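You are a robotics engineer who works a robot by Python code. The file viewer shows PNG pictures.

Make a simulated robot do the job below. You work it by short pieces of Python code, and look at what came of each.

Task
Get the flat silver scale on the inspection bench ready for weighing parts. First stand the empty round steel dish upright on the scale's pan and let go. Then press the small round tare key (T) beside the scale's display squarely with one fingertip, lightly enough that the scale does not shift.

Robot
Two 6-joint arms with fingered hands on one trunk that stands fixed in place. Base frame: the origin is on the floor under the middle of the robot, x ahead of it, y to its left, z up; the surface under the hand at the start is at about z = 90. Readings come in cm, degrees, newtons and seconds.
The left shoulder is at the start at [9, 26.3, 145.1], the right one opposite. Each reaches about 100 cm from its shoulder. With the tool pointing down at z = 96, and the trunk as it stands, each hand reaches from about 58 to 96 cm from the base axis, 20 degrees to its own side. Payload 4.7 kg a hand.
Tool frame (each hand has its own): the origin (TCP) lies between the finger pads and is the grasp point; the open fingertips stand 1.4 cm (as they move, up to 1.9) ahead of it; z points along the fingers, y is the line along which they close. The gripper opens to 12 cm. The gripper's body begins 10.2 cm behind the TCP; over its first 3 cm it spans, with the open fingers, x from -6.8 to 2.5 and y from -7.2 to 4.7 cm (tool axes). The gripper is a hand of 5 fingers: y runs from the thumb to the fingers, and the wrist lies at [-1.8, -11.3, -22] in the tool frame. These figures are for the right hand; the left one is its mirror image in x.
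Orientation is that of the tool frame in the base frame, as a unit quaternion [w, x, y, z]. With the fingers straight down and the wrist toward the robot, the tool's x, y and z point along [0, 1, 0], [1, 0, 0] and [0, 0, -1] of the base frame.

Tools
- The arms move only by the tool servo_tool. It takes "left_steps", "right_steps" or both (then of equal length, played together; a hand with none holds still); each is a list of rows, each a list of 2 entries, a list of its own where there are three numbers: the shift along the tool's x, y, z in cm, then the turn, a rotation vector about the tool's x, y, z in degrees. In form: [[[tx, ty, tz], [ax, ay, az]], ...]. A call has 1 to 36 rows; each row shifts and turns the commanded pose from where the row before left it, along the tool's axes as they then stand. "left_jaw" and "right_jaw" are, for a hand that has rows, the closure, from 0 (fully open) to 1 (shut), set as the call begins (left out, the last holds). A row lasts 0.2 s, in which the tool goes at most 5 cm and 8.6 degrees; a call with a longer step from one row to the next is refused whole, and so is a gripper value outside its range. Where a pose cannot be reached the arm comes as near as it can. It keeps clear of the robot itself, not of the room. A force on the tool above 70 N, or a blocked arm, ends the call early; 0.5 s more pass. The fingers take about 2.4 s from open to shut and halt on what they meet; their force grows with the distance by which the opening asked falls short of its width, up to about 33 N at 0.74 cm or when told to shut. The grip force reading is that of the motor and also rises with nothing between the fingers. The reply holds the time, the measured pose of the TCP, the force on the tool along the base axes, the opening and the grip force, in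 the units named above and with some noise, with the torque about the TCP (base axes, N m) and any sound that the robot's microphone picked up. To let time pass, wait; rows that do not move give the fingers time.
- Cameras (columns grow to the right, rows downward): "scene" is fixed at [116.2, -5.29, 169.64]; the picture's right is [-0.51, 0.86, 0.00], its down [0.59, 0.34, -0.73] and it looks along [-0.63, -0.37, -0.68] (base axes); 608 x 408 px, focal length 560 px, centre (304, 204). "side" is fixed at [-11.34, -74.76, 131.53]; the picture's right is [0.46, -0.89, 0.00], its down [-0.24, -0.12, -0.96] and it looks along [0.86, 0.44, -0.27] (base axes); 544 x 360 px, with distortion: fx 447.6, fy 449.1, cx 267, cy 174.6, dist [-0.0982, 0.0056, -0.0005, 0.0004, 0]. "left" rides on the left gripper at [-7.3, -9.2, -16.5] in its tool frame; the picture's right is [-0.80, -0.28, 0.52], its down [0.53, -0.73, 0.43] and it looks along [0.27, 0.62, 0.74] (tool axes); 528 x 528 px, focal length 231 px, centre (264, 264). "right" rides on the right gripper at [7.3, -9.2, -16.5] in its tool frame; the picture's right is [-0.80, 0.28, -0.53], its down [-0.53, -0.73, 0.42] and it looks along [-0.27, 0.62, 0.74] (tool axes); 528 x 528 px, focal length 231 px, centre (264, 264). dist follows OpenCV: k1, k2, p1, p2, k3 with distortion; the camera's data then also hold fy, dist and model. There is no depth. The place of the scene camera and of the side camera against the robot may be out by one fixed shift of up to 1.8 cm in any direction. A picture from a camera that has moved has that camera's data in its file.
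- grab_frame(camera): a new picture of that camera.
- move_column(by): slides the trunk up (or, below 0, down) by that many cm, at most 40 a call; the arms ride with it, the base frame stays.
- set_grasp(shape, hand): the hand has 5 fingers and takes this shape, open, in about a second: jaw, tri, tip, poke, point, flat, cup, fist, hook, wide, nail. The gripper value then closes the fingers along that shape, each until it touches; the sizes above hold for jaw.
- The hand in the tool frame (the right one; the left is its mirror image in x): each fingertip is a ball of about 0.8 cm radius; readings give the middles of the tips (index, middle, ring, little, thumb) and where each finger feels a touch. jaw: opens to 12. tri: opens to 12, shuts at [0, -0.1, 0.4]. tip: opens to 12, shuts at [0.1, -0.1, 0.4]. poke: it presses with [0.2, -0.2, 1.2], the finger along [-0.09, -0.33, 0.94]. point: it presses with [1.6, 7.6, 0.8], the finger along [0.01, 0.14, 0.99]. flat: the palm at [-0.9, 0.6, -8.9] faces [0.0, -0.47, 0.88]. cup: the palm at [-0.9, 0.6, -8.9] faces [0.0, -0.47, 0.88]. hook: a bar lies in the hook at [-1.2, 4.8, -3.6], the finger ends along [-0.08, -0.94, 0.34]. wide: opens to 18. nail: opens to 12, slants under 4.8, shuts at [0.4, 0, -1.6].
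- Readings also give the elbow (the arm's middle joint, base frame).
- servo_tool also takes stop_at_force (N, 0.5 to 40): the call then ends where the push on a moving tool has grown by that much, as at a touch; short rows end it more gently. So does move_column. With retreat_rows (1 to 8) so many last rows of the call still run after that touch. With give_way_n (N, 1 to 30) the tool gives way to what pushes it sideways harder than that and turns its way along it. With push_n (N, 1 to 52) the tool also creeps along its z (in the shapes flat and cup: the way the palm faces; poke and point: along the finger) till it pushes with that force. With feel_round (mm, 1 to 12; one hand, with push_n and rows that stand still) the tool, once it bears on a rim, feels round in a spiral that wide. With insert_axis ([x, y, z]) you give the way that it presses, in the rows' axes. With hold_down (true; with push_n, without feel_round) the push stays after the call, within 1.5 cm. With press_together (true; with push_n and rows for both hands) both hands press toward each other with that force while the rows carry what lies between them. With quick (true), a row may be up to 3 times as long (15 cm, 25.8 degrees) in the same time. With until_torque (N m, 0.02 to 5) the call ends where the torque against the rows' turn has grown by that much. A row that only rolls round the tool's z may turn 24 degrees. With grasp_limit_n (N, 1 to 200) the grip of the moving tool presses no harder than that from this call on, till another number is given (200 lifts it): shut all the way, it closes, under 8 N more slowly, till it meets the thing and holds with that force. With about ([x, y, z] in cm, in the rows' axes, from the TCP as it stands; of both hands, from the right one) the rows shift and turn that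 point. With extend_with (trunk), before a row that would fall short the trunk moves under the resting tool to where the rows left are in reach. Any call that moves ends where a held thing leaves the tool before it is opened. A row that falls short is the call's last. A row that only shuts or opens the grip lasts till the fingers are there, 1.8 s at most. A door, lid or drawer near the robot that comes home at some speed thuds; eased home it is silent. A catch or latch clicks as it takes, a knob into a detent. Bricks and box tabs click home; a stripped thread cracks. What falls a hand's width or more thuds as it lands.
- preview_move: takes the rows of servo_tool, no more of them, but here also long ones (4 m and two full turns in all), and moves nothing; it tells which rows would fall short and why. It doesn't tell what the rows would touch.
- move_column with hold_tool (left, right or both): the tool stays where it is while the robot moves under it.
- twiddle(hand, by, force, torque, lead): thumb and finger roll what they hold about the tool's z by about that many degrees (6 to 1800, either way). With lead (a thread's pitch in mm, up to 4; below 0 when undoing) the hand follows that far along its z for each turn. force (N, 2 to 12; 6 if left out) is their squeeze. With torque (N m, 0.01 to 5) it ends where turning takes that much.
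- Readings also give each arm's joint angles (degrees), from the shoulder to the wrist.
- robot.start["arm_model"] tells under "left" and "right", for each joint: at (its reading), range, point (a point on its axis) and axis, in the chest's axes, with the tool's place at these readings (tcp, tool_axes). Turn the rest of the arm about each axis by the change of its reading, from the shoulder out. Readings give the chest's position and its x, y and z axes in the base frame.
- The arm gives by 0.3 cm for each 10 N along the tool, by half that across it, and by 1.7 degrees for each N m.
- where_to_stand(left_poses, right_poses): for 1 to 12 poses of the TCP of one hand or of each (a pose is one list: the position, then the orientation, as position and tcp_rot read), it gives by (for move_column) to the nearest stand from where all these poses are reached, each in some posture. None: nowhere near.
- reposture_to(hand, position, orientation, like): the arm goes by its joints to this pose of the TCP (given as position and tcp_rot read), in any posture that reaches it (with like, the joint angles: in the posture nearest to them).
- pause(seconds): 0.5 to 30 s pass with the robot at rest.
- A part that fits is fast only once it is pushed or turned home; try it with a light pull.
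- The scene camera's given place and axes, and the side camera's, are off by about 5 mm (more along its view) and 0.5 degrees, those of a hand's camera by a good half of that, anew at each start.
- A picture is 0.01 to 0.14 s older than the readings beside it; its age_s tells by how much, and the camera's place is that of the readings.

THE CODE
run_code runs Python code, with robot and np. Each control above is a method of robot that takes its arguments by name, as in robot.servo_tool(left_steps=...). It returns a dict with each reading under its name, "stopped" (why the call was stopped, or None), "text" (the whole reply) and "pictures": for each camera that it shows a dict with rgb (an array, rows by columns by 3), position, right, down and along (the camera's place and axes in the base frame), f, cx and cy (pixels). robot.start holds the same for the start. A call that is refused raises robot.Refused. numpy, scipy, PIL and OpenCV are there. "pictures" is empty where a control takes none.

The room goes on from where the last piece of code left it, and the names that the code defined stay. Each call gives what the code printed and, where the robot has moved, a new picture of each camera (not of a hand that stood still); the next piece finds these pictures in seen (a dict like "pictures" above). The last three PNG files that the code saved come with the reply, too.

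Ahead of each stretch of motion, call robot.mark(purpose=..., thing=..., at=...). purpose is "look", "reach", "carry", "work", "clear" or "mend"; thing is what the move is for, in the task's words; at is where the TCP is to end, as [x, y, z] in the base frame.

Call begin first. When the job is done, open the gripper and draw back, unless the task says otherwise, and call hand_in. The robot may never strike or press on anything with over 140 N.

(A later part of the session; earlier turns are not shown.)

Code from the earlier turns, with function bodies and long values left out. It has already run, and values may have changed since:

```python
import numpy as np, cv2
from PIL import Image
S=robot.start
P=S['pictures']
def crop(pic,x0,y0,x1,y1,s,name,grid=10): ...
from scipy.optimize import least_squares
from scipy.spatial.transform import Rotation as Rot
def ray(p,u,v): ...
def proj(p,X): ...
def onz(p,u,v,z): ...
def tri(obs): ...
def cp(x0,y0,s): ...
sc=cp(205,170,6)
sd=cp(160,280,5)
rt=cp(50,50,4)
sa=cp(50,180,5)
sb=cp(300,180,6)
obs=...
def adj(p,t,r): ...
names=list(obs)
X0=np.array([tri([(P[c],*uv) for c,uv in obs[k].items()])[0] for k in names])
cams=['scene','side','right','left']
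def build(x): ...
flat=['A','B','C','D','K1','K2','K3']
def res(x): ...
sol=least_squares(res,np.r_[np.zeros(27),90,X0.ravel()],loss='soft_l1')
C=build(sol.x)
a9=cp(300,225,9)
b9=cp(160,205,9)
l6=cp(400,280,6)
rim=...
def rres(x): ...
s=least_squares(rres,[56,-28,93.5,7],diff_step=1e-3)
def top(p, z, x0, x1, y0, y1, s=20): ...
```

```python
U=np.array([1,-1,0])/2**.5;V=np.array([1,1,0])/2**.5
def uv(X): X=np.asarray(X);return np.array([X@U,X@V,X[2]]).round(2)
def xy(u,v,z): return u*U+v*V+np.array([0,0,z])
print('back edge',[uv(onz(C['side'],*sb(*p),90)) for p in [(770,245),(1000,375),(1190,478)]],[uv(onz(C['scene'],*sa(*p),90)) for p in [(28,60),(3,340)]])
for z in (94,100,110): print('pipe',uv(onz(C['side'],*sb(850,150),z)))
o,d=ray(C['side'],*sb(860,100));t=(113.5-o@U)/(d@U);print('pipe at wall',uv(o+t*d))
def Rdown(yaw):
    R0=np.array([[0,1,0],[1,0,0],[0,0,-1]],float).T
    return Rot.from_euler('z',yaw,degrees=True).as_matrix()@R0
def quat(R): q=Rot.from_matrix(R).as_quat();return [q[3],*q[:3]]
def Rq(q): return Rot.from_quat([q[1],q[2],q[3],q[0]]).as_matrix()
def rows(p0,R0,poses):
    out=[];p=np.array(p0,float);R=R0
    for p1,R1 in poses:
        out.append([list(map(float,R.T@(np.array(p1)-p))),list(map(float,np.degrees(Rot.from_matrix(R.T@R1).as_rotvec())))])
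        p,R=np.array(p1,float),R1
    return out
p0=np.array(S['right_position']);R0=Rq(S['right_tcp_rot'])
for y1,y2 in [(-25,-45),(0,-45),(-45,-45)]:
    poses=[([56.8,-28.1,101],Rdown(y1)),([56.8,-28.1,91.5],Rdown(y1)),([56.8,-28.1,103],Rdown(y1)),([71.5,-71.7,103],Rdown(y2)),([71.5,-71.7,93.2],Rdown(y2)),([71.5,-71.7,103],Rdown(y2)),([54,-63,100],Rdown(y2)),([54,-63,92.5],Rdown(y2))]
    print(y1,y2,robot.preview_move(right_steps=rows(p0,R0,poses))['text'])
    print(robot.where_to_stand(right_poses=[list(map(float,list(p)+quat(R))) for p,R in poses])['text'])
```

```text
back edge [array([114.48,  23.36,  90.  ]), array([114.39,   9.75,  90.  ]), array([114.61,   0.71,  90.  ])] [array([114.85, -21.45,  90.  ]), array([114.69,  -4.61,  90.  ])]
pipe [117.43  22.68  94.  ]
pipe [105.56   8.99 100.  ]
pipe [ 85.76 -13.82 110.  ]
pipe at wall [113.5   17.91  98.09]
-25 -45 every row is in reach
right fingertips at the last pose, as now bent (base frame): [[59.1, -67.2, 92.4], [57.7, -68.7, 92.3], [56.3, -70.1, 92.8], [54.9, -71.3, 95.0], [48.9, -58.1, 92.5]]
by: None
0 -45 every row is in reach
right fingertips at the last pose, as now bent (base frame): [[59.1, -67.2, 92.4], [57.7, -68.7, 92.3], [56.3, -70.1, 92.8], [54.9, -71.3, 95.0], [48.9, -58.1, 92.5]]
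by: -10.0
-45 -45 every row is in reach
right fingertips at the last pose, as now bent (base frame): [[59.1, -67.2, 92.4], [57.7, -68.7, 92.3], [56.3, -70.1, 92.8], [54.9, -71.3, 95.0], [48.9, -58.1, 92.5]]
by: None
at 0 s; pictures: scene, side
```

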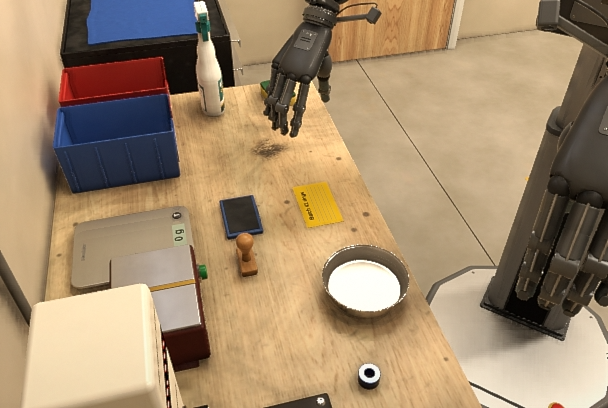

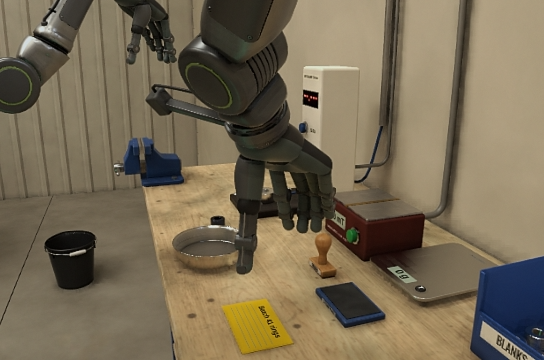

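```python
AM=S['arm_model']['right']
def fk(q,chest=None):
    chest=np.array(S['chest position']) if chest is None else chest
    A=np.array(S['chest axes']).T
    R=np.eye(3);t=np.zeros(3);el=None
    for i in range(7):
        ax=np.array(AM['axis'][i]);pt=np.array(AM['point'][i])
        if i==3: el=R@pt+t
        if np.linalg.norm(ax)<.5: continue
        Ri=Rot.from_rotvec(ax/np.linalg.norm(ax)*np.radians(q[i]-AM['at'][i])).as_matrix()
        t=t+R@(pt-Ri@pt);R=R@Ri
    return chest+A@(R@np.array(AM['tcp'])+t),A@R@np.array(AM['tool_axes']).T,chest+A@el
def ik(p,R,q0,dz=0):
    idx=[0,1,3,4,5,6];ch=np.array(S['chest position'])+[0,0,dz]
    def f(x):
        q=np.zeros(7);q[idx]=x;pp,RR,_=fk(q,ch)
        return np.r_[pp-p,30*Rot.from_matrix(RR.T@R).as_rotvec()]
    s=least_squares(f,np.array(q0)[idx]);q=np.zeros(7);q[idx]=s.x
    return q,np.linalg.norm(s.fun),fk(q,ch)[2]
def interp(p0,R0,p1,R1,n):
    rv=Rot.from_matrix(R0.T@R1).as_rotvec()
    return [(np.array(p0)+(np.array(p1)-np.array(p0))*k/n,R0@Rot.from_rotvec(rv*k/n).as_matrix()) for k in range(1,n+1)]
print(AM['range'])
for y1,y2,dz in [(-25,-45,0),(0,-45,0),(0,-30,0),(0,-45,-10)]:
    poses=[([56.8,-28.1,101],Rdown(y1)),([56.8,-28.1,91.5],Rdown(y1)),([56.8,-28.1,103],Rdown(y1)),([71.5,-71.7,103],Rdown(y2)),([71.5,-71.7,93.2],Rdown(y2)),([71.5,-71.7,103],Rdown(y2)),([54,-63,100],Rdown(y2)),([54,-63,92.5],Rdown(y2))]
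    q=np.array(AM['at']);p,R=p0,R0;print(y1,y2,dz)
    for p1,R1 in poses:
        for pp,RR in interp(p,R,p1,R1,6): q,e,el=ik(pp,RR,q,dz)
        p,R=p1,R1
        print('  ',p1,q.round(0),round(e,2),el.round(0), robot.where_to_stand(right_poses=[list(map(float,list(p)+quat(R)))])['text'] if dz==0 else '')
```

```text
[[-66.0, 170.0], [-23.0, 147.0], [0.0, 0.0], [2.0, 144.0], [-164.0, 164.0], [-115.0, 115.0], [-172.0, 172.0]]
-25 -45 0
   [56.8, -28.1, 101] [  13.    1.    0.  121.  -16. -100.   22.] 0.0 [ 20. -27. 103.] by: 0.0
   [56.8, -28.1, 91.5] [  7.  -1.   0. 110. -17. -83.  24.] 0.0 [ 15. -26. 102.] by: 0.0
   [56.8, -28.1, 103] [  15.    2.    0.  123.  -15. -103.   21.] 0.0 [ 21. -27. 104.] by: 0.0
   [71.5, -71.7, 103] [ 33.  47.   0.  59.  21. -68.  35.] 0.0 [ 31. -56. 122.] by: -20.0
   [71.5, -71.7, 93.2] [ 33.  41.   0.  44.  18. -53.  33.] 0.0 [ 32. -52. 120.] by: -30.0
   [71.5, -71.7, 103] [ 33.  47.   0.  59.  21. -68.  35.] 0.0 [ 31. -56. 122.] by: -20.0
   [54, -63, 100] [  3.  51.   0. 103.  22. -80.  56.] 0.0 [ 12. -60. 118.] by: 0.0
   [54, -63, 92.5] [  2.  44.   0.  95.  16. -72.  52.] 0.0 [ 12. -56. 113.] by: 0.0
0 -45 0
   [56.8, -28.1, 101] [ 12.  11.   0. 121.   8. -95.   8.] 0.0 [ 19. -34. 104.] by: 0.0
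   [56.8, -28.1, 91.5] [  6.   7.   0. 110.   5. -79.   4.] 0.0 [ 15. -32. 102.] by: 0.0
   [56.8, -28.1, 103] [ 14.  12.   0. 123.   9. -99.  10.] 0.0 [ 21. -35. 104.] by: 0.0
   [71.5, -71.7, 103] [ 33.  47.   0.  59.  21. -68.  35.] 0.0 [ 31. -56. 122.] by: -20.0
   [71.5, -71.7, 93.2] [ 33.  41.   0.  44.  18. -53.  33.] 0.0 [ 32. -52. 120.] by: -30.0
   [71.5, -71.7, 103] [ 33.  47.   0.  59.  21. -68.  35.] 0.0 [ 31. -56. 122.] by: -20.0
   [54, -63, 100] [  3.  51.   0. 103.  22. -80.  56.] 0.0 [ 12. -60. 118.] by: 0.0
   [54, -63, 92.5] [  2.  44.   0.  95.  16. -72.  52.] 0.0 [ 12. -56. 113.] by: 0.0
0 -30 0
   [56.8, -28.1, 101] [ 12.  11.   0. 121.   8. -95.   8.] 0.0 [ 19. -34. 104.] by: 0.0
   [56.8, -28.1, 91.5] [  6.   7.   0. 110.   5. -79.   4.] 0.0 [ 15. -32. 102.] by: 0.0
   [56.8, -28.1, 103] [ 14.  12.   0. 123.   9. -99.  10.] 0.0 [ 21. -35. 104.] by: 0.0
   [71.5, -71.7, 103] [ 31.  49.   0.  57.  33. -62.  17.] 0.0 [ 30. -57. 123.] by: -20.0
   [71.5, -71.7, 93.2] [ 33.  43.   0.  42.  32. -48.  11.] 0.0 [ 32. -54. 121.] by: -30.0
   [71.5, -71.7, 103] [ 31.  49.   0.  57.  33. -62.  17.] 0.0 [ 30. -57. 123.] by: -20.0
   [54, -63, 100] [  1.  55.   0. 102.  31. -69.  43.] 0.0 [ 11. -62. 120.] by: 0.0
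   [54, -63, 92.5] [  0.  47.   0.  94.  26. -62.  38.] 0.0 [ 11. -58. 115.] by: 0.0
0 -45 -10
   [56.8, -28.1, 101] [  22.   17.    0.  129.   14. -112.   16.] 0.0 [ 27. -38.  97.] 
   [56.8, -28.1, 91.5] [ 12.  11.   0. 122.   8. -96.   9.] 0.0 [ 20. -34.  94.] 
   [56.8, -28.1, 103] [  24.   18.    0.  130.   16. -115.   18.] 0.0 [ 28. -38.  98.] 
   [71.5, -71.7, 103] [ 36.  52.   0.  66.  25. -79.  35.] 0.0 [ 31. -58. 116.] 
   [71.5, -71.7, 93.2] [ 33.  47.   0.  59.  21. -68.  35.] 0.0 [ 31. -56. 112.] 
   [71.5, -71.7, 103] [ 36.  52.   0.  66.  25. -79.  35.] 0.0 [ 31. -58. 116.] 
   [54, -63, 100] [  6.  63.   0. 110.  33. -88.  62.] 0.0 [ 14. -65. 115.] 
   [54, -63, 92.5] [  4.  54.   0. 105.  25. -82.  57.] 0.0 [ 13. -61. 109.]
at 0 s; pictures: scene, side
```

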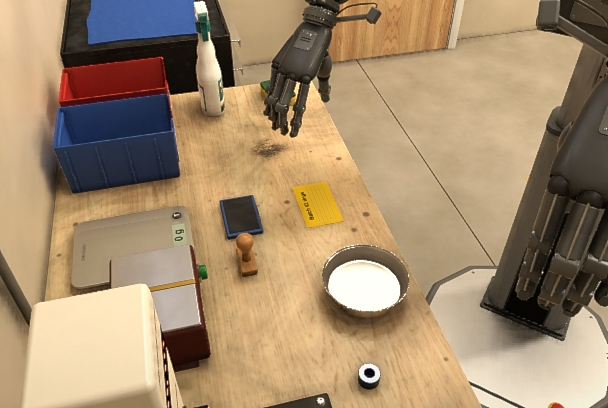

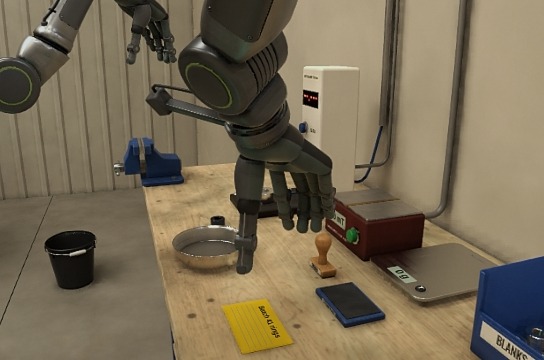

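```python
def smooth(p0,R0,way,R1,vmax=3.5,n=None):
    # a flowing Bezier path through control points 'way' with eased ends
    pts=np.array([p0]+list(way),float)
    t=np.linspace(0,1,400);from math import comb
    m=len(pts)-1
    B=sum(comb(m,i)*((1-t)**(m-i)*t**i)[:,None]*pts[i] for i in range(m+1))
    L=np.r_[0,np.cumsum(np.linalg.norm(np.diff(B,axis=0),axis=1))]
    rv=Rot.from_matrix(R0.T@R1).as_rotvec()
    if n is None: n=int(np.ceil(max(L[-1]/vmax,np.degrees(np.linalg.norm(rv))/7)*1.45))+1
    out=[]
    for k in range(1,n+1):
        a=k/n;s=0.15*a+0.85*(3*a*a-2*a**3)
        out.append((np.array([np.interp(s*L[-1],L,B[:,j]) for j in range(3)]),R0@Rot.from_rotvec(rv*s).as_matrix()))
    return out
def show(r):
    for k in r:
        if k.startswith('right_') or k in('stopped','clock','chest position'): print(k,r[k])
robot.mark(purpose='reach',thing='empty round steel dish',at=[56.8,-27.6,99.0])
r=robot.set_grasp(shape='wide',hand='right');print(r['text'])
p=np.array(r['right_position']);R=Rq(r['right_tcp_rot'])
path=smooth(p,R,[[56.8,-27.6,107],[56.8,-27.6,99]],Rdown(0))
r=robot.servo_tool(right_steps=rows(p,R,path),right_jaw=0.0);show(r)
cmd=path[-1]
```

```text
clock: 0.9
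left_position: [70.96, -3.67, 128.36]
left_tcp_rot: [-0.001, 0.707, 0.707, 0.0]
left_ft_force: [-0.2, 0.0, 0.2]
left_torque: [-0.03, 0.03, 0.0]
left_finger_gap: 11.98
left_grip_force: 0.0
left_shape: jaw
left_fingertips: [[-0.67, 6.82, 0.35], [1.24, 6.8, 0.47], [3.31, 6.92, 0.0], [5.08, 6.69, -2.23], [-0.03, -6.86, 0.33]]
left_joint angles: [61.3, -16.5, 0.0, 91.6, -19.1, -113.8, 15.8]
left_elbow: [41.93, 7.88, 124.68]
right_position: [35.14, -52.1, 107.24]
right_tcp_rot: [-0.001, 0.707, 0.707, 0.0]
right_ft_force: [0.9, 0.2, -0.2]
right_torque: [0.0, 0.01, -0.03]
right_finger_gap: 17.85
right_grip_force: 0.1
right_shape: wide
right_fingertips: [[0.71, 9.76, -1.9], [-1.25, 9.5, -1.56], [-3.35, 9.52, -1.96], [-5.3, 8.89, -4.1], [-0.05, -10.1, -1.73]]
right_joint angles: [-43.6, 97.1, 0.0, 135.5, 17.9, -34.6, 77.6]
right_elbow: [2.61, -68.76, 150.03]
trunk travel left (down, up): [-91.7, 2.3]
chest position: [0.49, -0.51, 143.99]
chest axes: [[1.0, 0.0, -0.0032], [0.0001, 1.0, 0.0028], [0.0032, -0.0028, 1.0]]
stopped None
clock 5.2
right_position [56.56, -27.52, 99.4]
right_tcp_rot [-0.001, 0.707, 0.707, 0.0]
right_ft_force [-0.5, -0.1, 0.3]
right_torque [0.0, 0.0, 0.0]
right_finger_gap 18.01
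right_grip_force 0.1
right_shape wide
right_fingertips [[0.71, 9.76, -1.9], [-1.34, 9.8, -1.96], [-3.28, 9.87, -2.36], [-5.39, 9.25, -4.52], [0.03, -10.06, -1.84]]
right_joint angles [10.2, 8.7, 0.0, 120.9, 6.1, -93.4, 6.9]
right_elbow [18.43, -32.49, 102.83]
chest position [0.54, -0.13, 144.0]
at 5 s; pictures: scene, right, side
```

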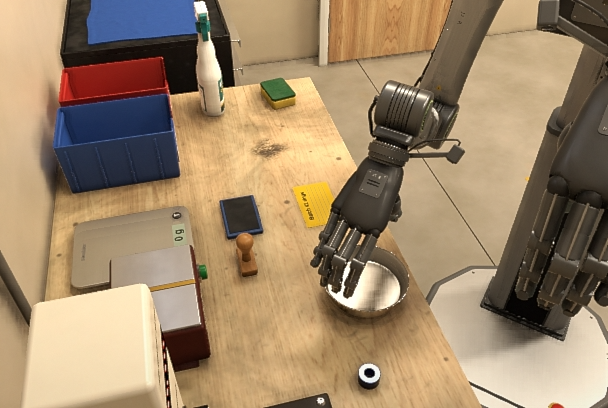

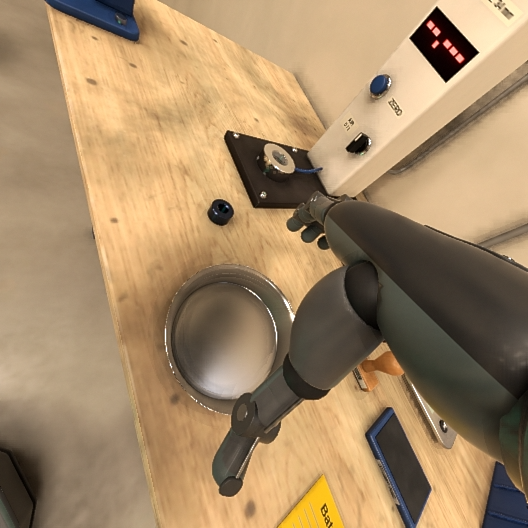

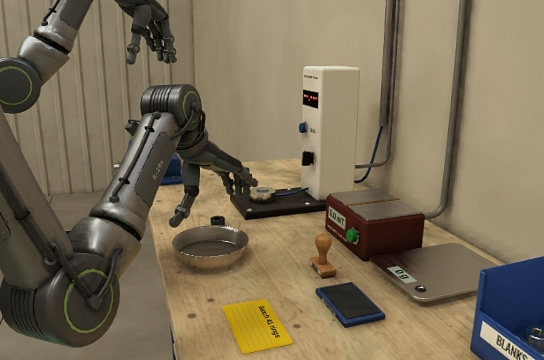

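```python
def fix(p,c):
    i=cams.index(c);x=sol.x
    if i<2: return adj(p,x[3+6*i:6+6*i]+x[:3],x[6+6*i:9+6*i])
    return p
def circ(c,r,n=60):
    th=np.linspace(0,2*np.pi,n,endpoint=False);return np.stack([c[0]+r*np.cos(th),c[1]+r*np.sin(th),0*th+c[2]],1)
def over(p,pts,x0,y0,x1,y1,s,name,gain=1):
    im=cv2.resize(p['rgb'][y0:y1,x0:x1],None,fx=s,fy=s,interpolation=cv2.INTER_CUBIC)
    im=(255*(im/255.)**(1/gain)).astype(np.uint8).copy()
    if len(pts):
        for u,v in proj(p,pts): cv2.circle(im,(int((u-x0+.5)*s),int((v-y0+.5)*s)),2,(255,0,0),-1)
    Image.fromarray(im).save(name)
def tips(r): return np.array(r['right_position'])+np.array(r['right_fingertips'])@Rq(r['right_tcp_rot']).T
pts=np.r_[circ([56.8,-28.1,94.03],7.54),tips(r)]
over(seen['right'],pts,140,170,380,510,3,'a.png')
over(fix(seen['side'],'side'),pts,150,110,290,280,6,'b.png',1.5)
over(fix(seen['scene'],'scene'),pts,295,170,425,330,6,'c.png',1.4)
```

```text
at 5 s; pictures: a.png, b.png, c.png
```

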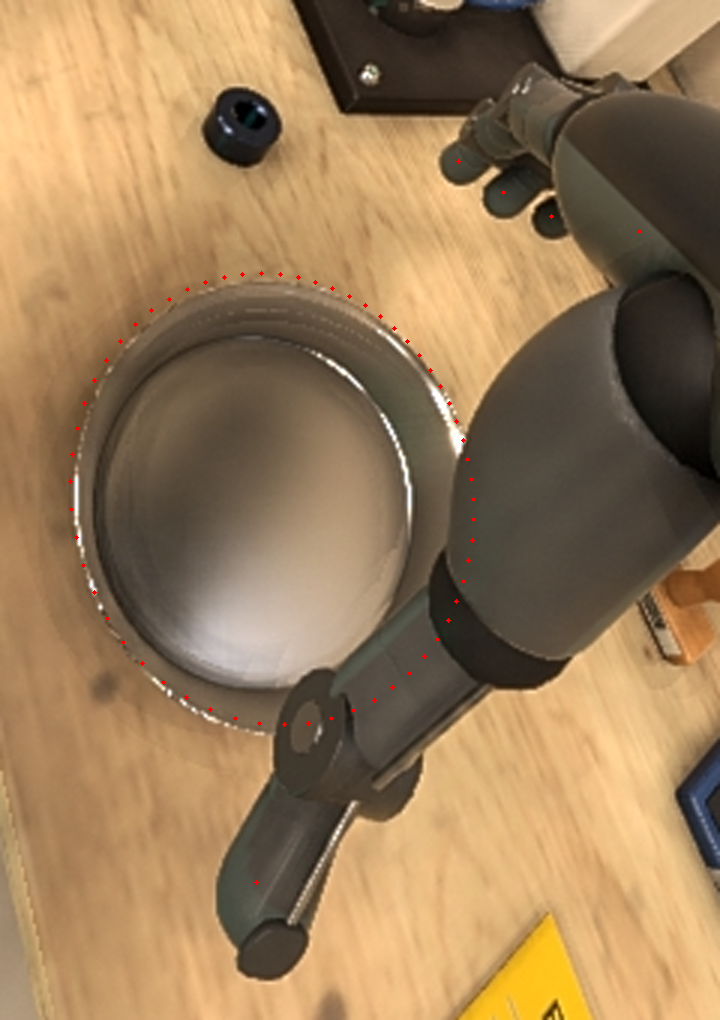

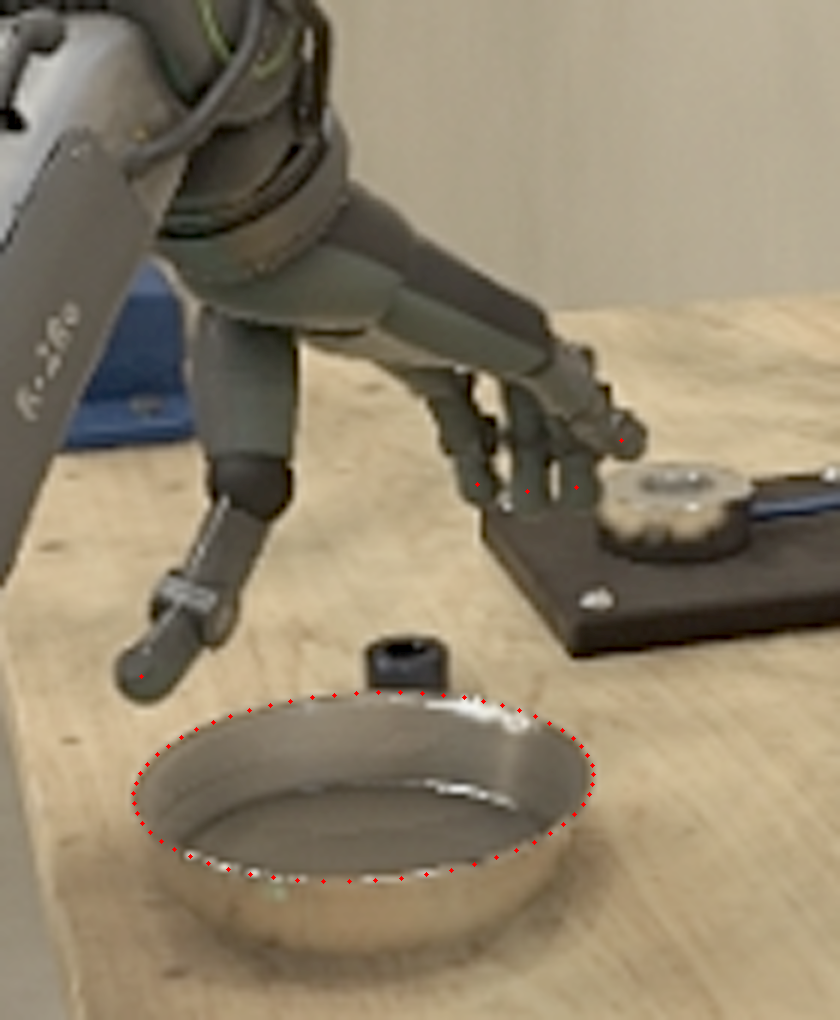

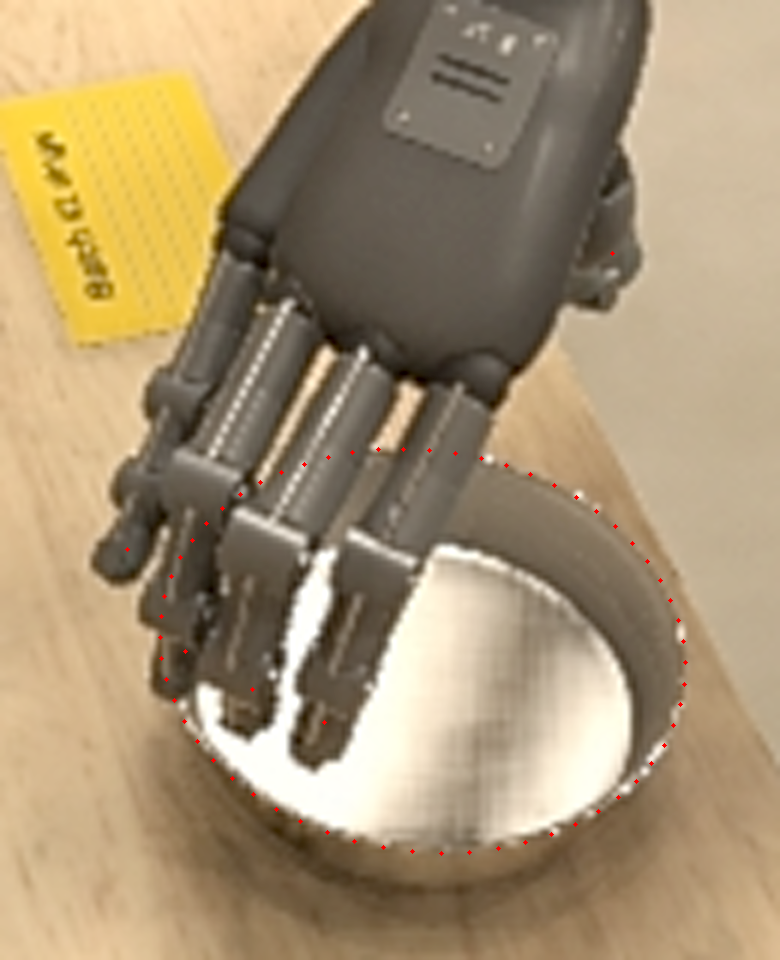

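```python
def cur(r): return np.array(r['right_position']),Rq(r['right_tcp_rot'])
Z=[[0,0,0],[0,0,0]]
robot.mark(purpose='reach',thing='empty round steel dish',at=[56.4,-27.5,91.9])
p,R=cur(r)
path=smooth(p,R,[[56.4,-27.5,91.9]],R,n=7)
r=robot.servo_tool(right_steps=rows(p,R,path),stop_at_force=6);show(r)
if not r['stopped']:
    r=robot.servo_tool(right_steps=[Z]*7,right_jaw=1.0,grasp_limit_n=12);print(r['text'])
```

```text
stopped None
clock 8.8
right_position [56.44, -27.48, 91.69]
right_tcp_rot [-0.002, 0.707, 0.707, 0.0]
right_ft_force [-0.6, 0.8, 0.9]
right_torque [-0.03, 0.08, 0.01]
right_finger_gap 18.01
right_grip_force 0.1
right_shape wide
right_fingertips [[0.71, 9.76, -1.9], [-1.34, 9.8, -1.96], [-3.28, 9.87, -2.36], [-5.39, 9.25, -4.52], [-0.04, -10.03, -2.0]]
right_touch [None, None, None, None, [-0.02, -7.24, -2.39]]
right_joint angles [5.4, 6.0, 0.0, 112.2, 4.3, -80.2, 3.7]
right_elbow [14.31, -31.21, 101.83]
chest position [0.49, -0.11, 144.0]
clock: 11.7
left_position: [70.96, -3.66, 128.35]
left_tcp_rot: [-0.001, 0.707, 0.707, 0.0]
left_ft_force: [0.1, -0.5, 0.0]
left_mean force: [-0.08, 0.05, -0.1]
left_torque: [0.0, 0.01, -0.03]
left_finger_gap: 11.98
left_grip_force: 0.2
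left_shape: jaw
left_fingertips: [[-0.67, 6.82, 0.35], [1.24, 6.8, 0.47], [3.31, 6.92, 0.0], [5.08, 6.69, -2.23], [-0.03, -6.86, 0.33]]
left_joint angles: [61.4, -16.8, 0.0, 91.6, -19.5, -113.8, 15.7]
left_elbow: [41.37, 7.77, 124.6]
right_position: [56.64, -27.33, 92.11]
right_tcp_rot: [-0.002, 0.706, 0.708, -0.001]
right_ft_force: [2.5, -0.8, 6.5]
right_mean force: [0.22, 0.08, 3.48]
right_torque: [0.0, 0.37, -0.01]
right_finger_gap: 15.64
right_grip_force: 5.3
right_shape: wide
right_fingertips: [[0.7, 8.2, -0.54], [-1.31, 7.23, 0.21], [-3.26, 7.51, -0.24], [-5.1, 7.11, -2.5], [-0.11, -9.63, -1.58]]
right_touch: [[0.79, 7.11, -2.2], [-1.3, 7.16, -2.35], -, -, [-0.06, -7.4, -1.98]]
right_joint angles: [5.7, 6.1, 0.0, 112.4, 4.4, -80.9, 3.8]
right_elbow: [14.83, -31.07, 102.01]
right joints allow a turn about the tool's z of: [50.0, -120.0]
trunk travel left (down, up): [-91.7, 2.3]
chest position: [0.51, -0.09, 144.0]
chest axes: [[1.0, 0.0, -0.0038], [0.0, 1.0, 0.0011], [0.0038, -0.0011, 1.0]]
at 12 s; pictures: scene, right, side
```

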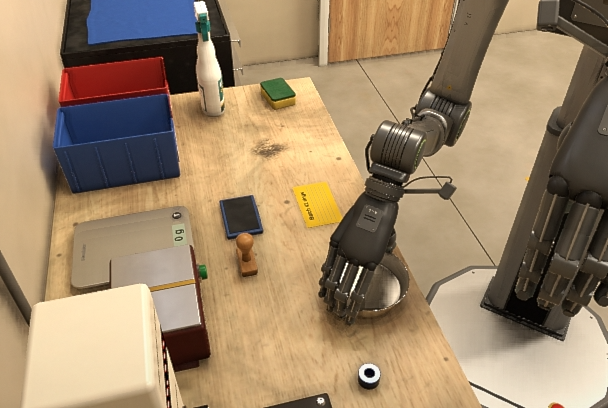

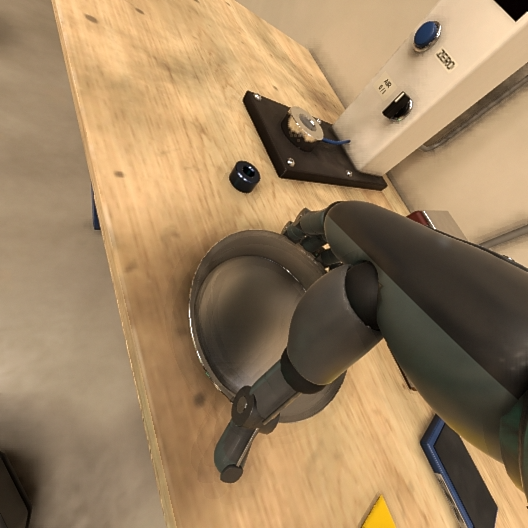

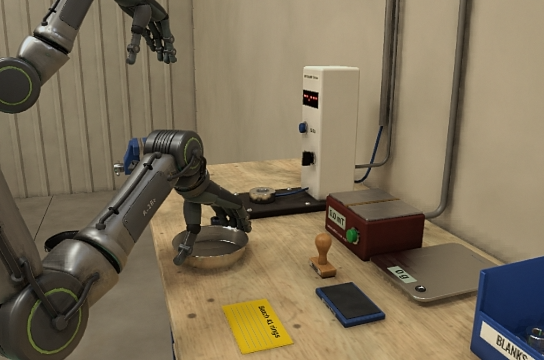

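```python
pts=np.r_[circ([56.8,-28.1,94.03],7.54),tips(r)]
over(seen['right'],pts,160,180,380,500,3,'a.png')
over(fix(seen['side'],'side'),pts,155,160,275,285,8,'b.png',1.5)
over(fix(seen['scene'],'scene'),pts,300,200,425,335,7,'c.png',1.4)
```

```text
at 12 s; pictures: a.png, b.png, c.png
```

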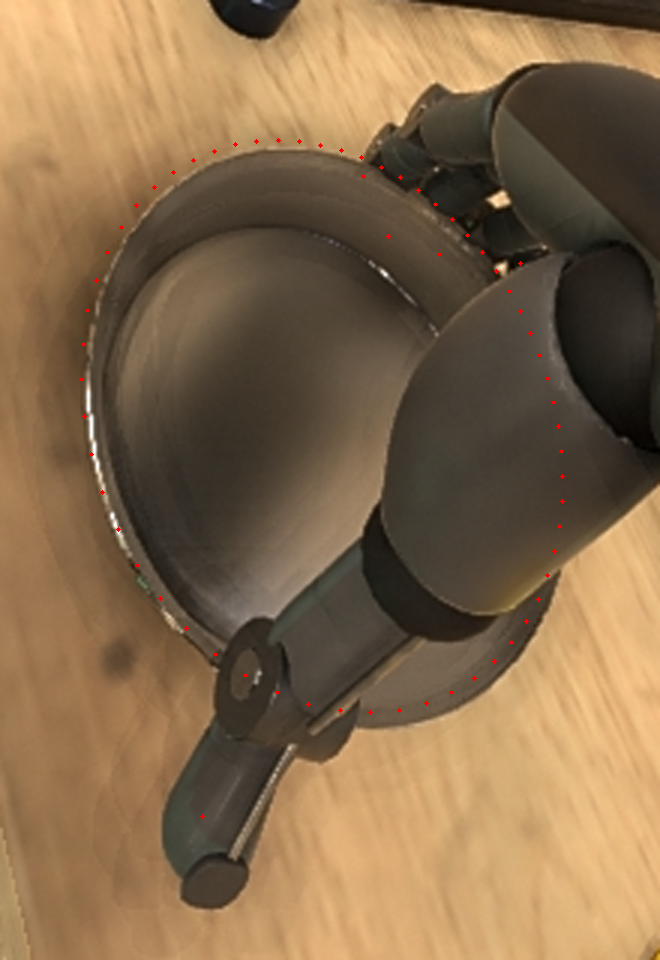

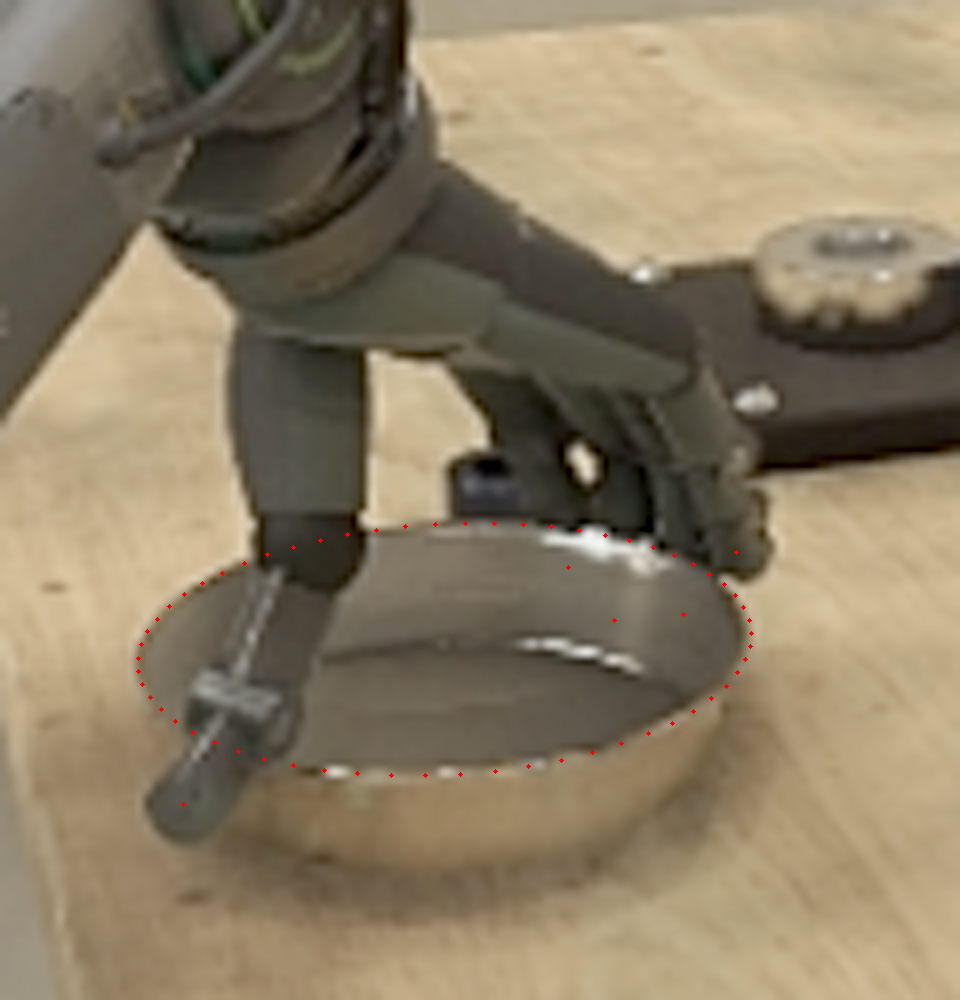

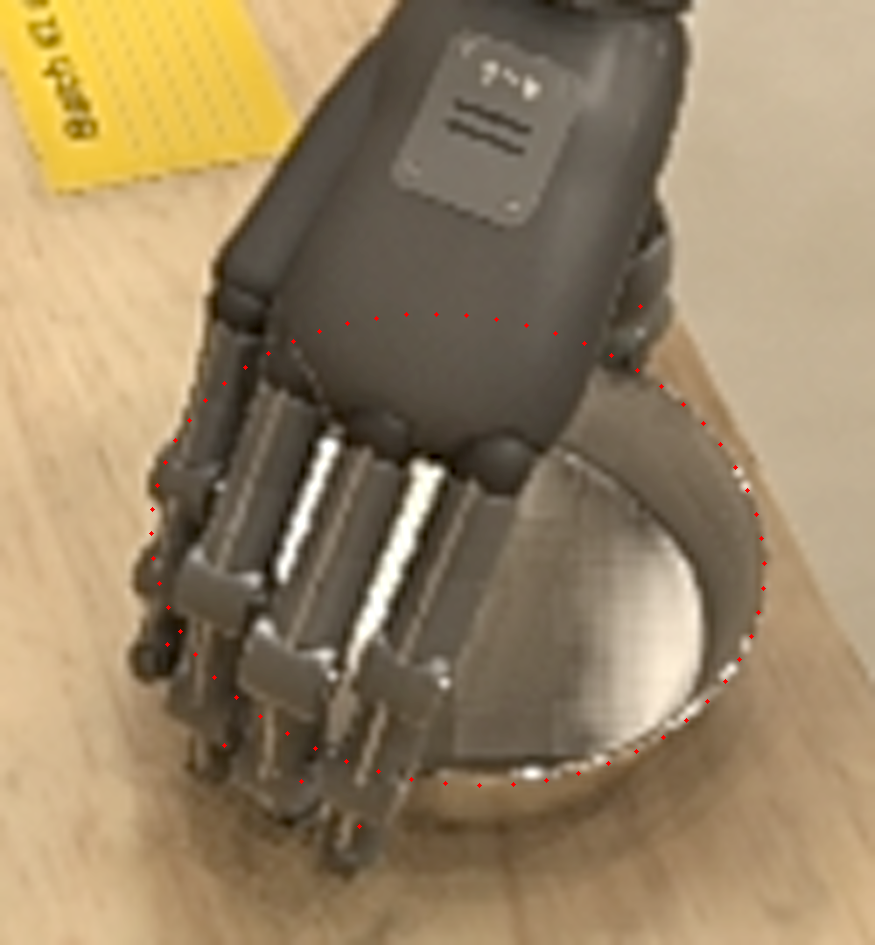

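```python
def Rt(yaw,tilt): # tilt>0: fingers point ahead, wrist lower
    return Rdown(yaw)@Rot.from_euler('x',-tilt,degrees=True).as_matrix()
print(Rt(0,20).round(2))
pc=seen['right']
a3=cp(160,180,3)
rimp=[a3(*q) for q in [(86,400),(105,270),(175,182),(280,149),(350,163),(105,500),(160,605),(390,729),(480,695),(545,615)]]
def fitrim(views,x0,free_tilt=False):
    def ring(x):
        th=np.linspace(0,2*np.pi,2000);c=np.stack([7.54*np.cos(th),7.54*np.sin(th),0*th],1)
        if free_tilt: c=c@Rot.from_rotvec(np.radians([x[3],x[4],0])).as_matrix().T
        return c+np.array([x[0],x[1],x[2]])
    def f(x):
        c=ring(x);o=[]
        for p,pts in views:
            w=proj(p,c)
            for q in pts: o.append(np.linalg.norm(w-q,axis=1).min())
        return np.array(o)
    s=least_squares(lambda d:f(np.array(x0)+d-1),np.ones(len(x0)),diff_step=2e-2)
    return (np.array(x0)+s.x-1).round(2),s.fun.round(1)
print(fitrim([(pc,rimp)],[56.7,-28.1,94.0]))
D=np.array([56.6,-28.2,0])
p,R=cur(r)
for yaw in (0,-15,-25):
    Rg=Rt(yaw,20);f=Rdown(yaw)[:,1];l=Rdown(yaw)[:,0]
    G=D-7.05*f+0.6*l+[0,0,92.7]
    Rp=Rt(-45,20);T=xy(101.2-7.05,-0.2+0.6,94.4)
    poses=[(p+[0,0,5],R),(G-4.5*Rg[:,2],Rg),(G,Rg),(G+[0,0,11],Rg),(T+[0,0,9],Rp),(T,Rp)]
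    print(yaw,robot.preview_move(right_steps=rows(p,R,poses))['text'].split('\n')[0])
    q=np.array(r['right_joint angles']);pa,Ra=p,R
    for p1,R1 in poses:
        for pp,RR in interp(pa,Ra,p1,R1,6): q,e,el=ik(pp,RR,q)
        pa,Ra=p1,R1;print('  ',p1.round(1),q.round(0),round(e,2),el.round(0))
```

```text
[[ 0.    0.94  0.34]
 [ 1.    0.    0.  ]
 [ 0.    0.34 -0.94]]
(array([ 56.55, -28.31,  94.1 ]), array([0.1, 0.9, 0.4, 0.2, 1.1, 0.2, 0.7, 0.1, 0.1, 0.4]))
0 every row is in reach
   [ 56.6 -27.3  97.1] [  9.   8.   0. 117.   6. -89.   6.] 0.0 [ 17. -32. 103.]
   [ 48.  -27.6  96.9] [-14.   2.   0. 131.   5. -60.  -3.] 0.0 [ -1. -28. 102.]
   [ 49.6 -27.6  92.7] [-14.   1.   0. 123.   5. -52.  -4.] 0.0 [ -0. -27. 102.]
   [ 49.6 -27.6 103.7] [ -7.   5.   0. 138.   4. -74.   2.] 0.0 [  5. -30. 101.]
   [ 66.9 -66.3 103.4] [ 15.  43.   0.  90.  -1. -67.  54.] 0.0 [ 20. -55. 115.]
   [ 66.9 -66.3  94.4] [ 13.  36.   0.  79.  -8. -55.  56.] 0.0 [ 20. -51. 111.]
-15 right hand would fall short: row 2, 3, 4 (row 2: the arm would meet the robot's body; short by 2.2 cm and 6.0 degrees; another posture of the arm reaches the last pose; with extend_with the robot looks for a place from which the rows are in reach)
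   [ 56.6 -27.3  97.1] [  9.   8.   0. 117.   6. -89.   6.] 0.0 [ 17. -32. 103.]
   [ 48.5 -25.4  96.9] [-15. -15.   0. 130. -16. -57.   0.] 0.0 [  0. -15. 103.]
   [ 49.9 -25.8  92.7] [-15. -13.   0. 122. -17. -51.   5.] 0.0 [  0. -17. 103.]
   [ 49.9 -25.8 103.7] [ -7. -14.   0. 137. -17. -72.  -0.] 0.0 [  5. -17. 102.]
   [ 66.9 -66.3 103.4] [ 15.  43.   0.  90.  -1. -67.  54.] 0.0 [ 20. -55. 115.]
   [ 66.9 -66.3  94.4] [ 13.  36.   0.  79.  -8. -55.  56.] 0.0 [ 20. -51. 111.]
-25 right hand would fall short: row 2, 3, 4, 5 (row 2: the arm would meet the robot's body; short by 3.8 cm and 14.0 degrees; another posture of the arm reaches the last pose; with extend_with the robot looks for a place from which the rows are in reach)
   [ 56.6 -27.3  97.1] [  9.   8.   0. 117.   6. -89.   6.] 0.0 [ 17. -32. 103.]
   [ 49.1 -24.   96.9] [-15. -25.   0. 127. -31. -53.   6.] 0.0 [  2.  -9. 106.]
   [ 50.5 -24.7  92.7] [-14. -20.   0. 119. -32. -49.  14.] 0.0 [  2. -12. 104.]
   [ 50.5 -24.7 103.7] [ -7. -24.   0. 134. -32. -66.   2.] 0.0 [  6.  -9. 105.]
   [ 66.9 -66.3 103.4] [ 15.  43.   0.  90.  -1. -67.  54.] 0.0 [ 20. -55. 115.]
   [ 66.9 -66.3  94.4] [ 13.  36.   0.  79.  -8. -55.  56.] 0.0 [ 20. -51. 111.]
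at 12 s; pictures: scene, side
```

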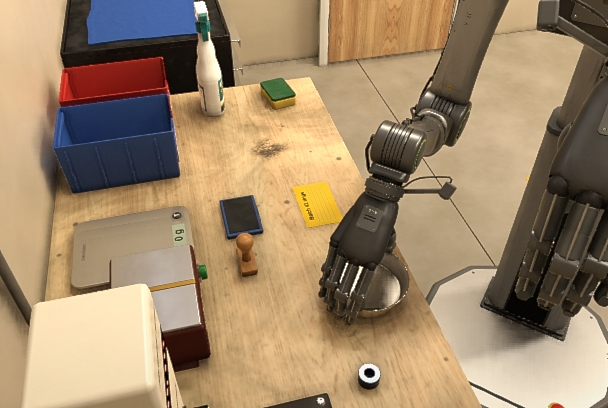

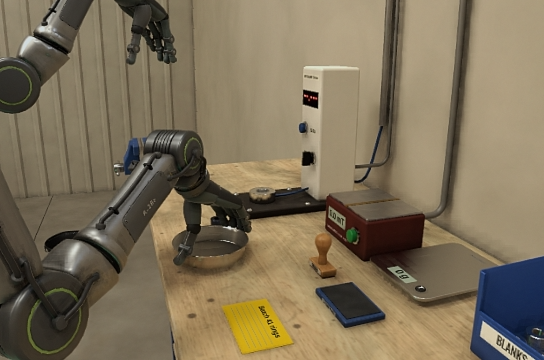

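```python
D=np.array([56.6,-28.25,0]);Rg=Rt(0,20)
G=D+[-7.05,0.6,92.75]
pre=G-4.2*Rg[:,2]
robot.mark(purpose='mend',thing='empty round steel dish (grip anew at its rim)',at=list(map(float,pre)))
p,R=cur(r)
path=[(p,R),(p,R)]+smooth(p,R,[p+[0,0,5.2]],R,n=4)
r=robot.servo_tool(right_steps=rows(p,R,path),right_jaw=0.0,grasp_limit_n=200);show(r)
p,R=cur(r)
path=smooth(p,R,[pre+[1.5,0,2],pre],Rg,n=10)
r=robot.servo_tool(right_steps=rows(p,R,path),right_jaw=0.82);show(r)
pts=np.r_[circ([56.6,-28.25,94.03],7.54),tips(r)]
print(tips(r).round(2))
```

```text
stopped None
clock 15.3
right_position [56.53, -27.49, 96.95]
right_tcp_rot [0.0, 0.707, 0.708, 0.001]
right_ft_force [0.0, 0.4, 0.6]
right_torque [0.03, 0.03, -0.03]
right_finger_gap 18.02
right_grip_force 0.2
right_shape wide
right_fingertips [[0.66, 9.79, -1.86], [-1.32, 9.79, -1.77], [-3.27, 9.87, -2.39], [-5.49, 9.42, -4.7], [0.02, -9.91, -1.92]]
right_joint angles [8.3, 7.5, 0.0, 118.6, 5.3, -89.1, 5.6]
right_elbow [16.6, -32.21, 102.81]
chest position [0.54, -0.12, 144.0]
stopped None
clock 17.9
right_position [47.94, -27.71, 96.86]
right_tcp_rot [0.124, 0.696, 0.696, 0.122]
right_ft_force [0.0, 0.4, 0.1]
right_torque [0.0, 0.0, -0.02]
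right_finger_gap 4.45
right_grip_force 0.0
right_shape wide
right_fingertips [[0.64, 2.59, 0.47], [-1.28, 2.57, 0.52], [-3.29, 2.65, 0.0], [-5.1, 2.76, -1.39], [0.03, -3.63, 0.43]]
right_joint angles [-15.0, 1.5, 0.0, 131.1, 5.1, -59.5, -3.3]
right_elbow [-1.23, -27.69, 101.81]
chest position [0.4, -0.18, 144.06]
[[ 50.53 -27.07  97.3 ]
 [ 50.53 -28.99  97.26]
 [ 50.43 -31.    97.78]
 [ 50.05 -32.8   99.13]
 [ 44.68 -27.68  95.21]]
at 18 s; pictures: scene, right, side
```

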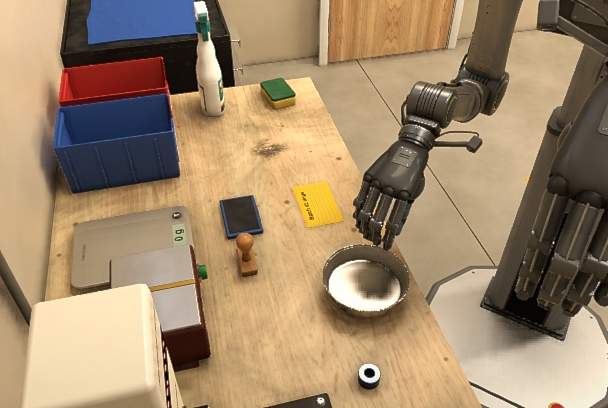

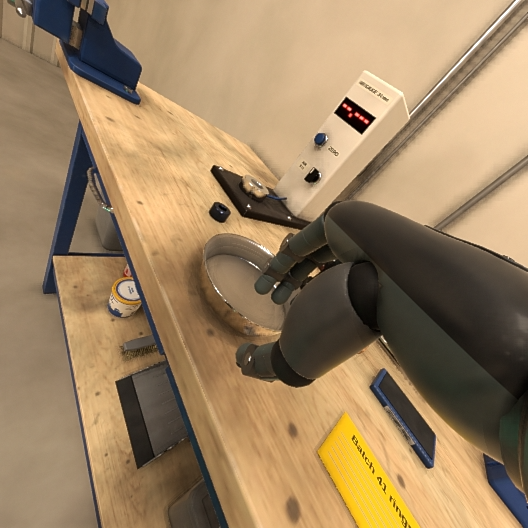

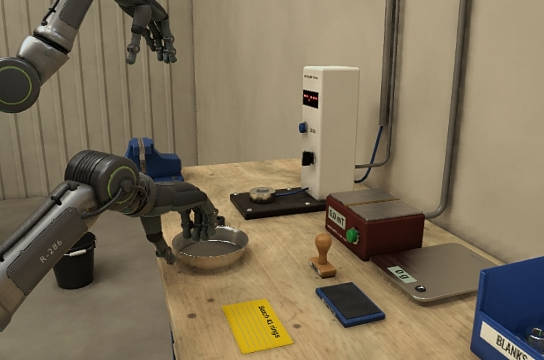

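```python
over(seen['right'],pts,185,210,345,400,6,'a.png',1.2)
over(fix(seen['side'],'side'),pts,130,170,265,285,8,'b.png',1.5)
over(fix(seen['scene'],'scene'),pts,305,190,430,335,7,'c.png',1.3)
```

```text
at 18 s; pictures: a.png, b.png, c.png
```

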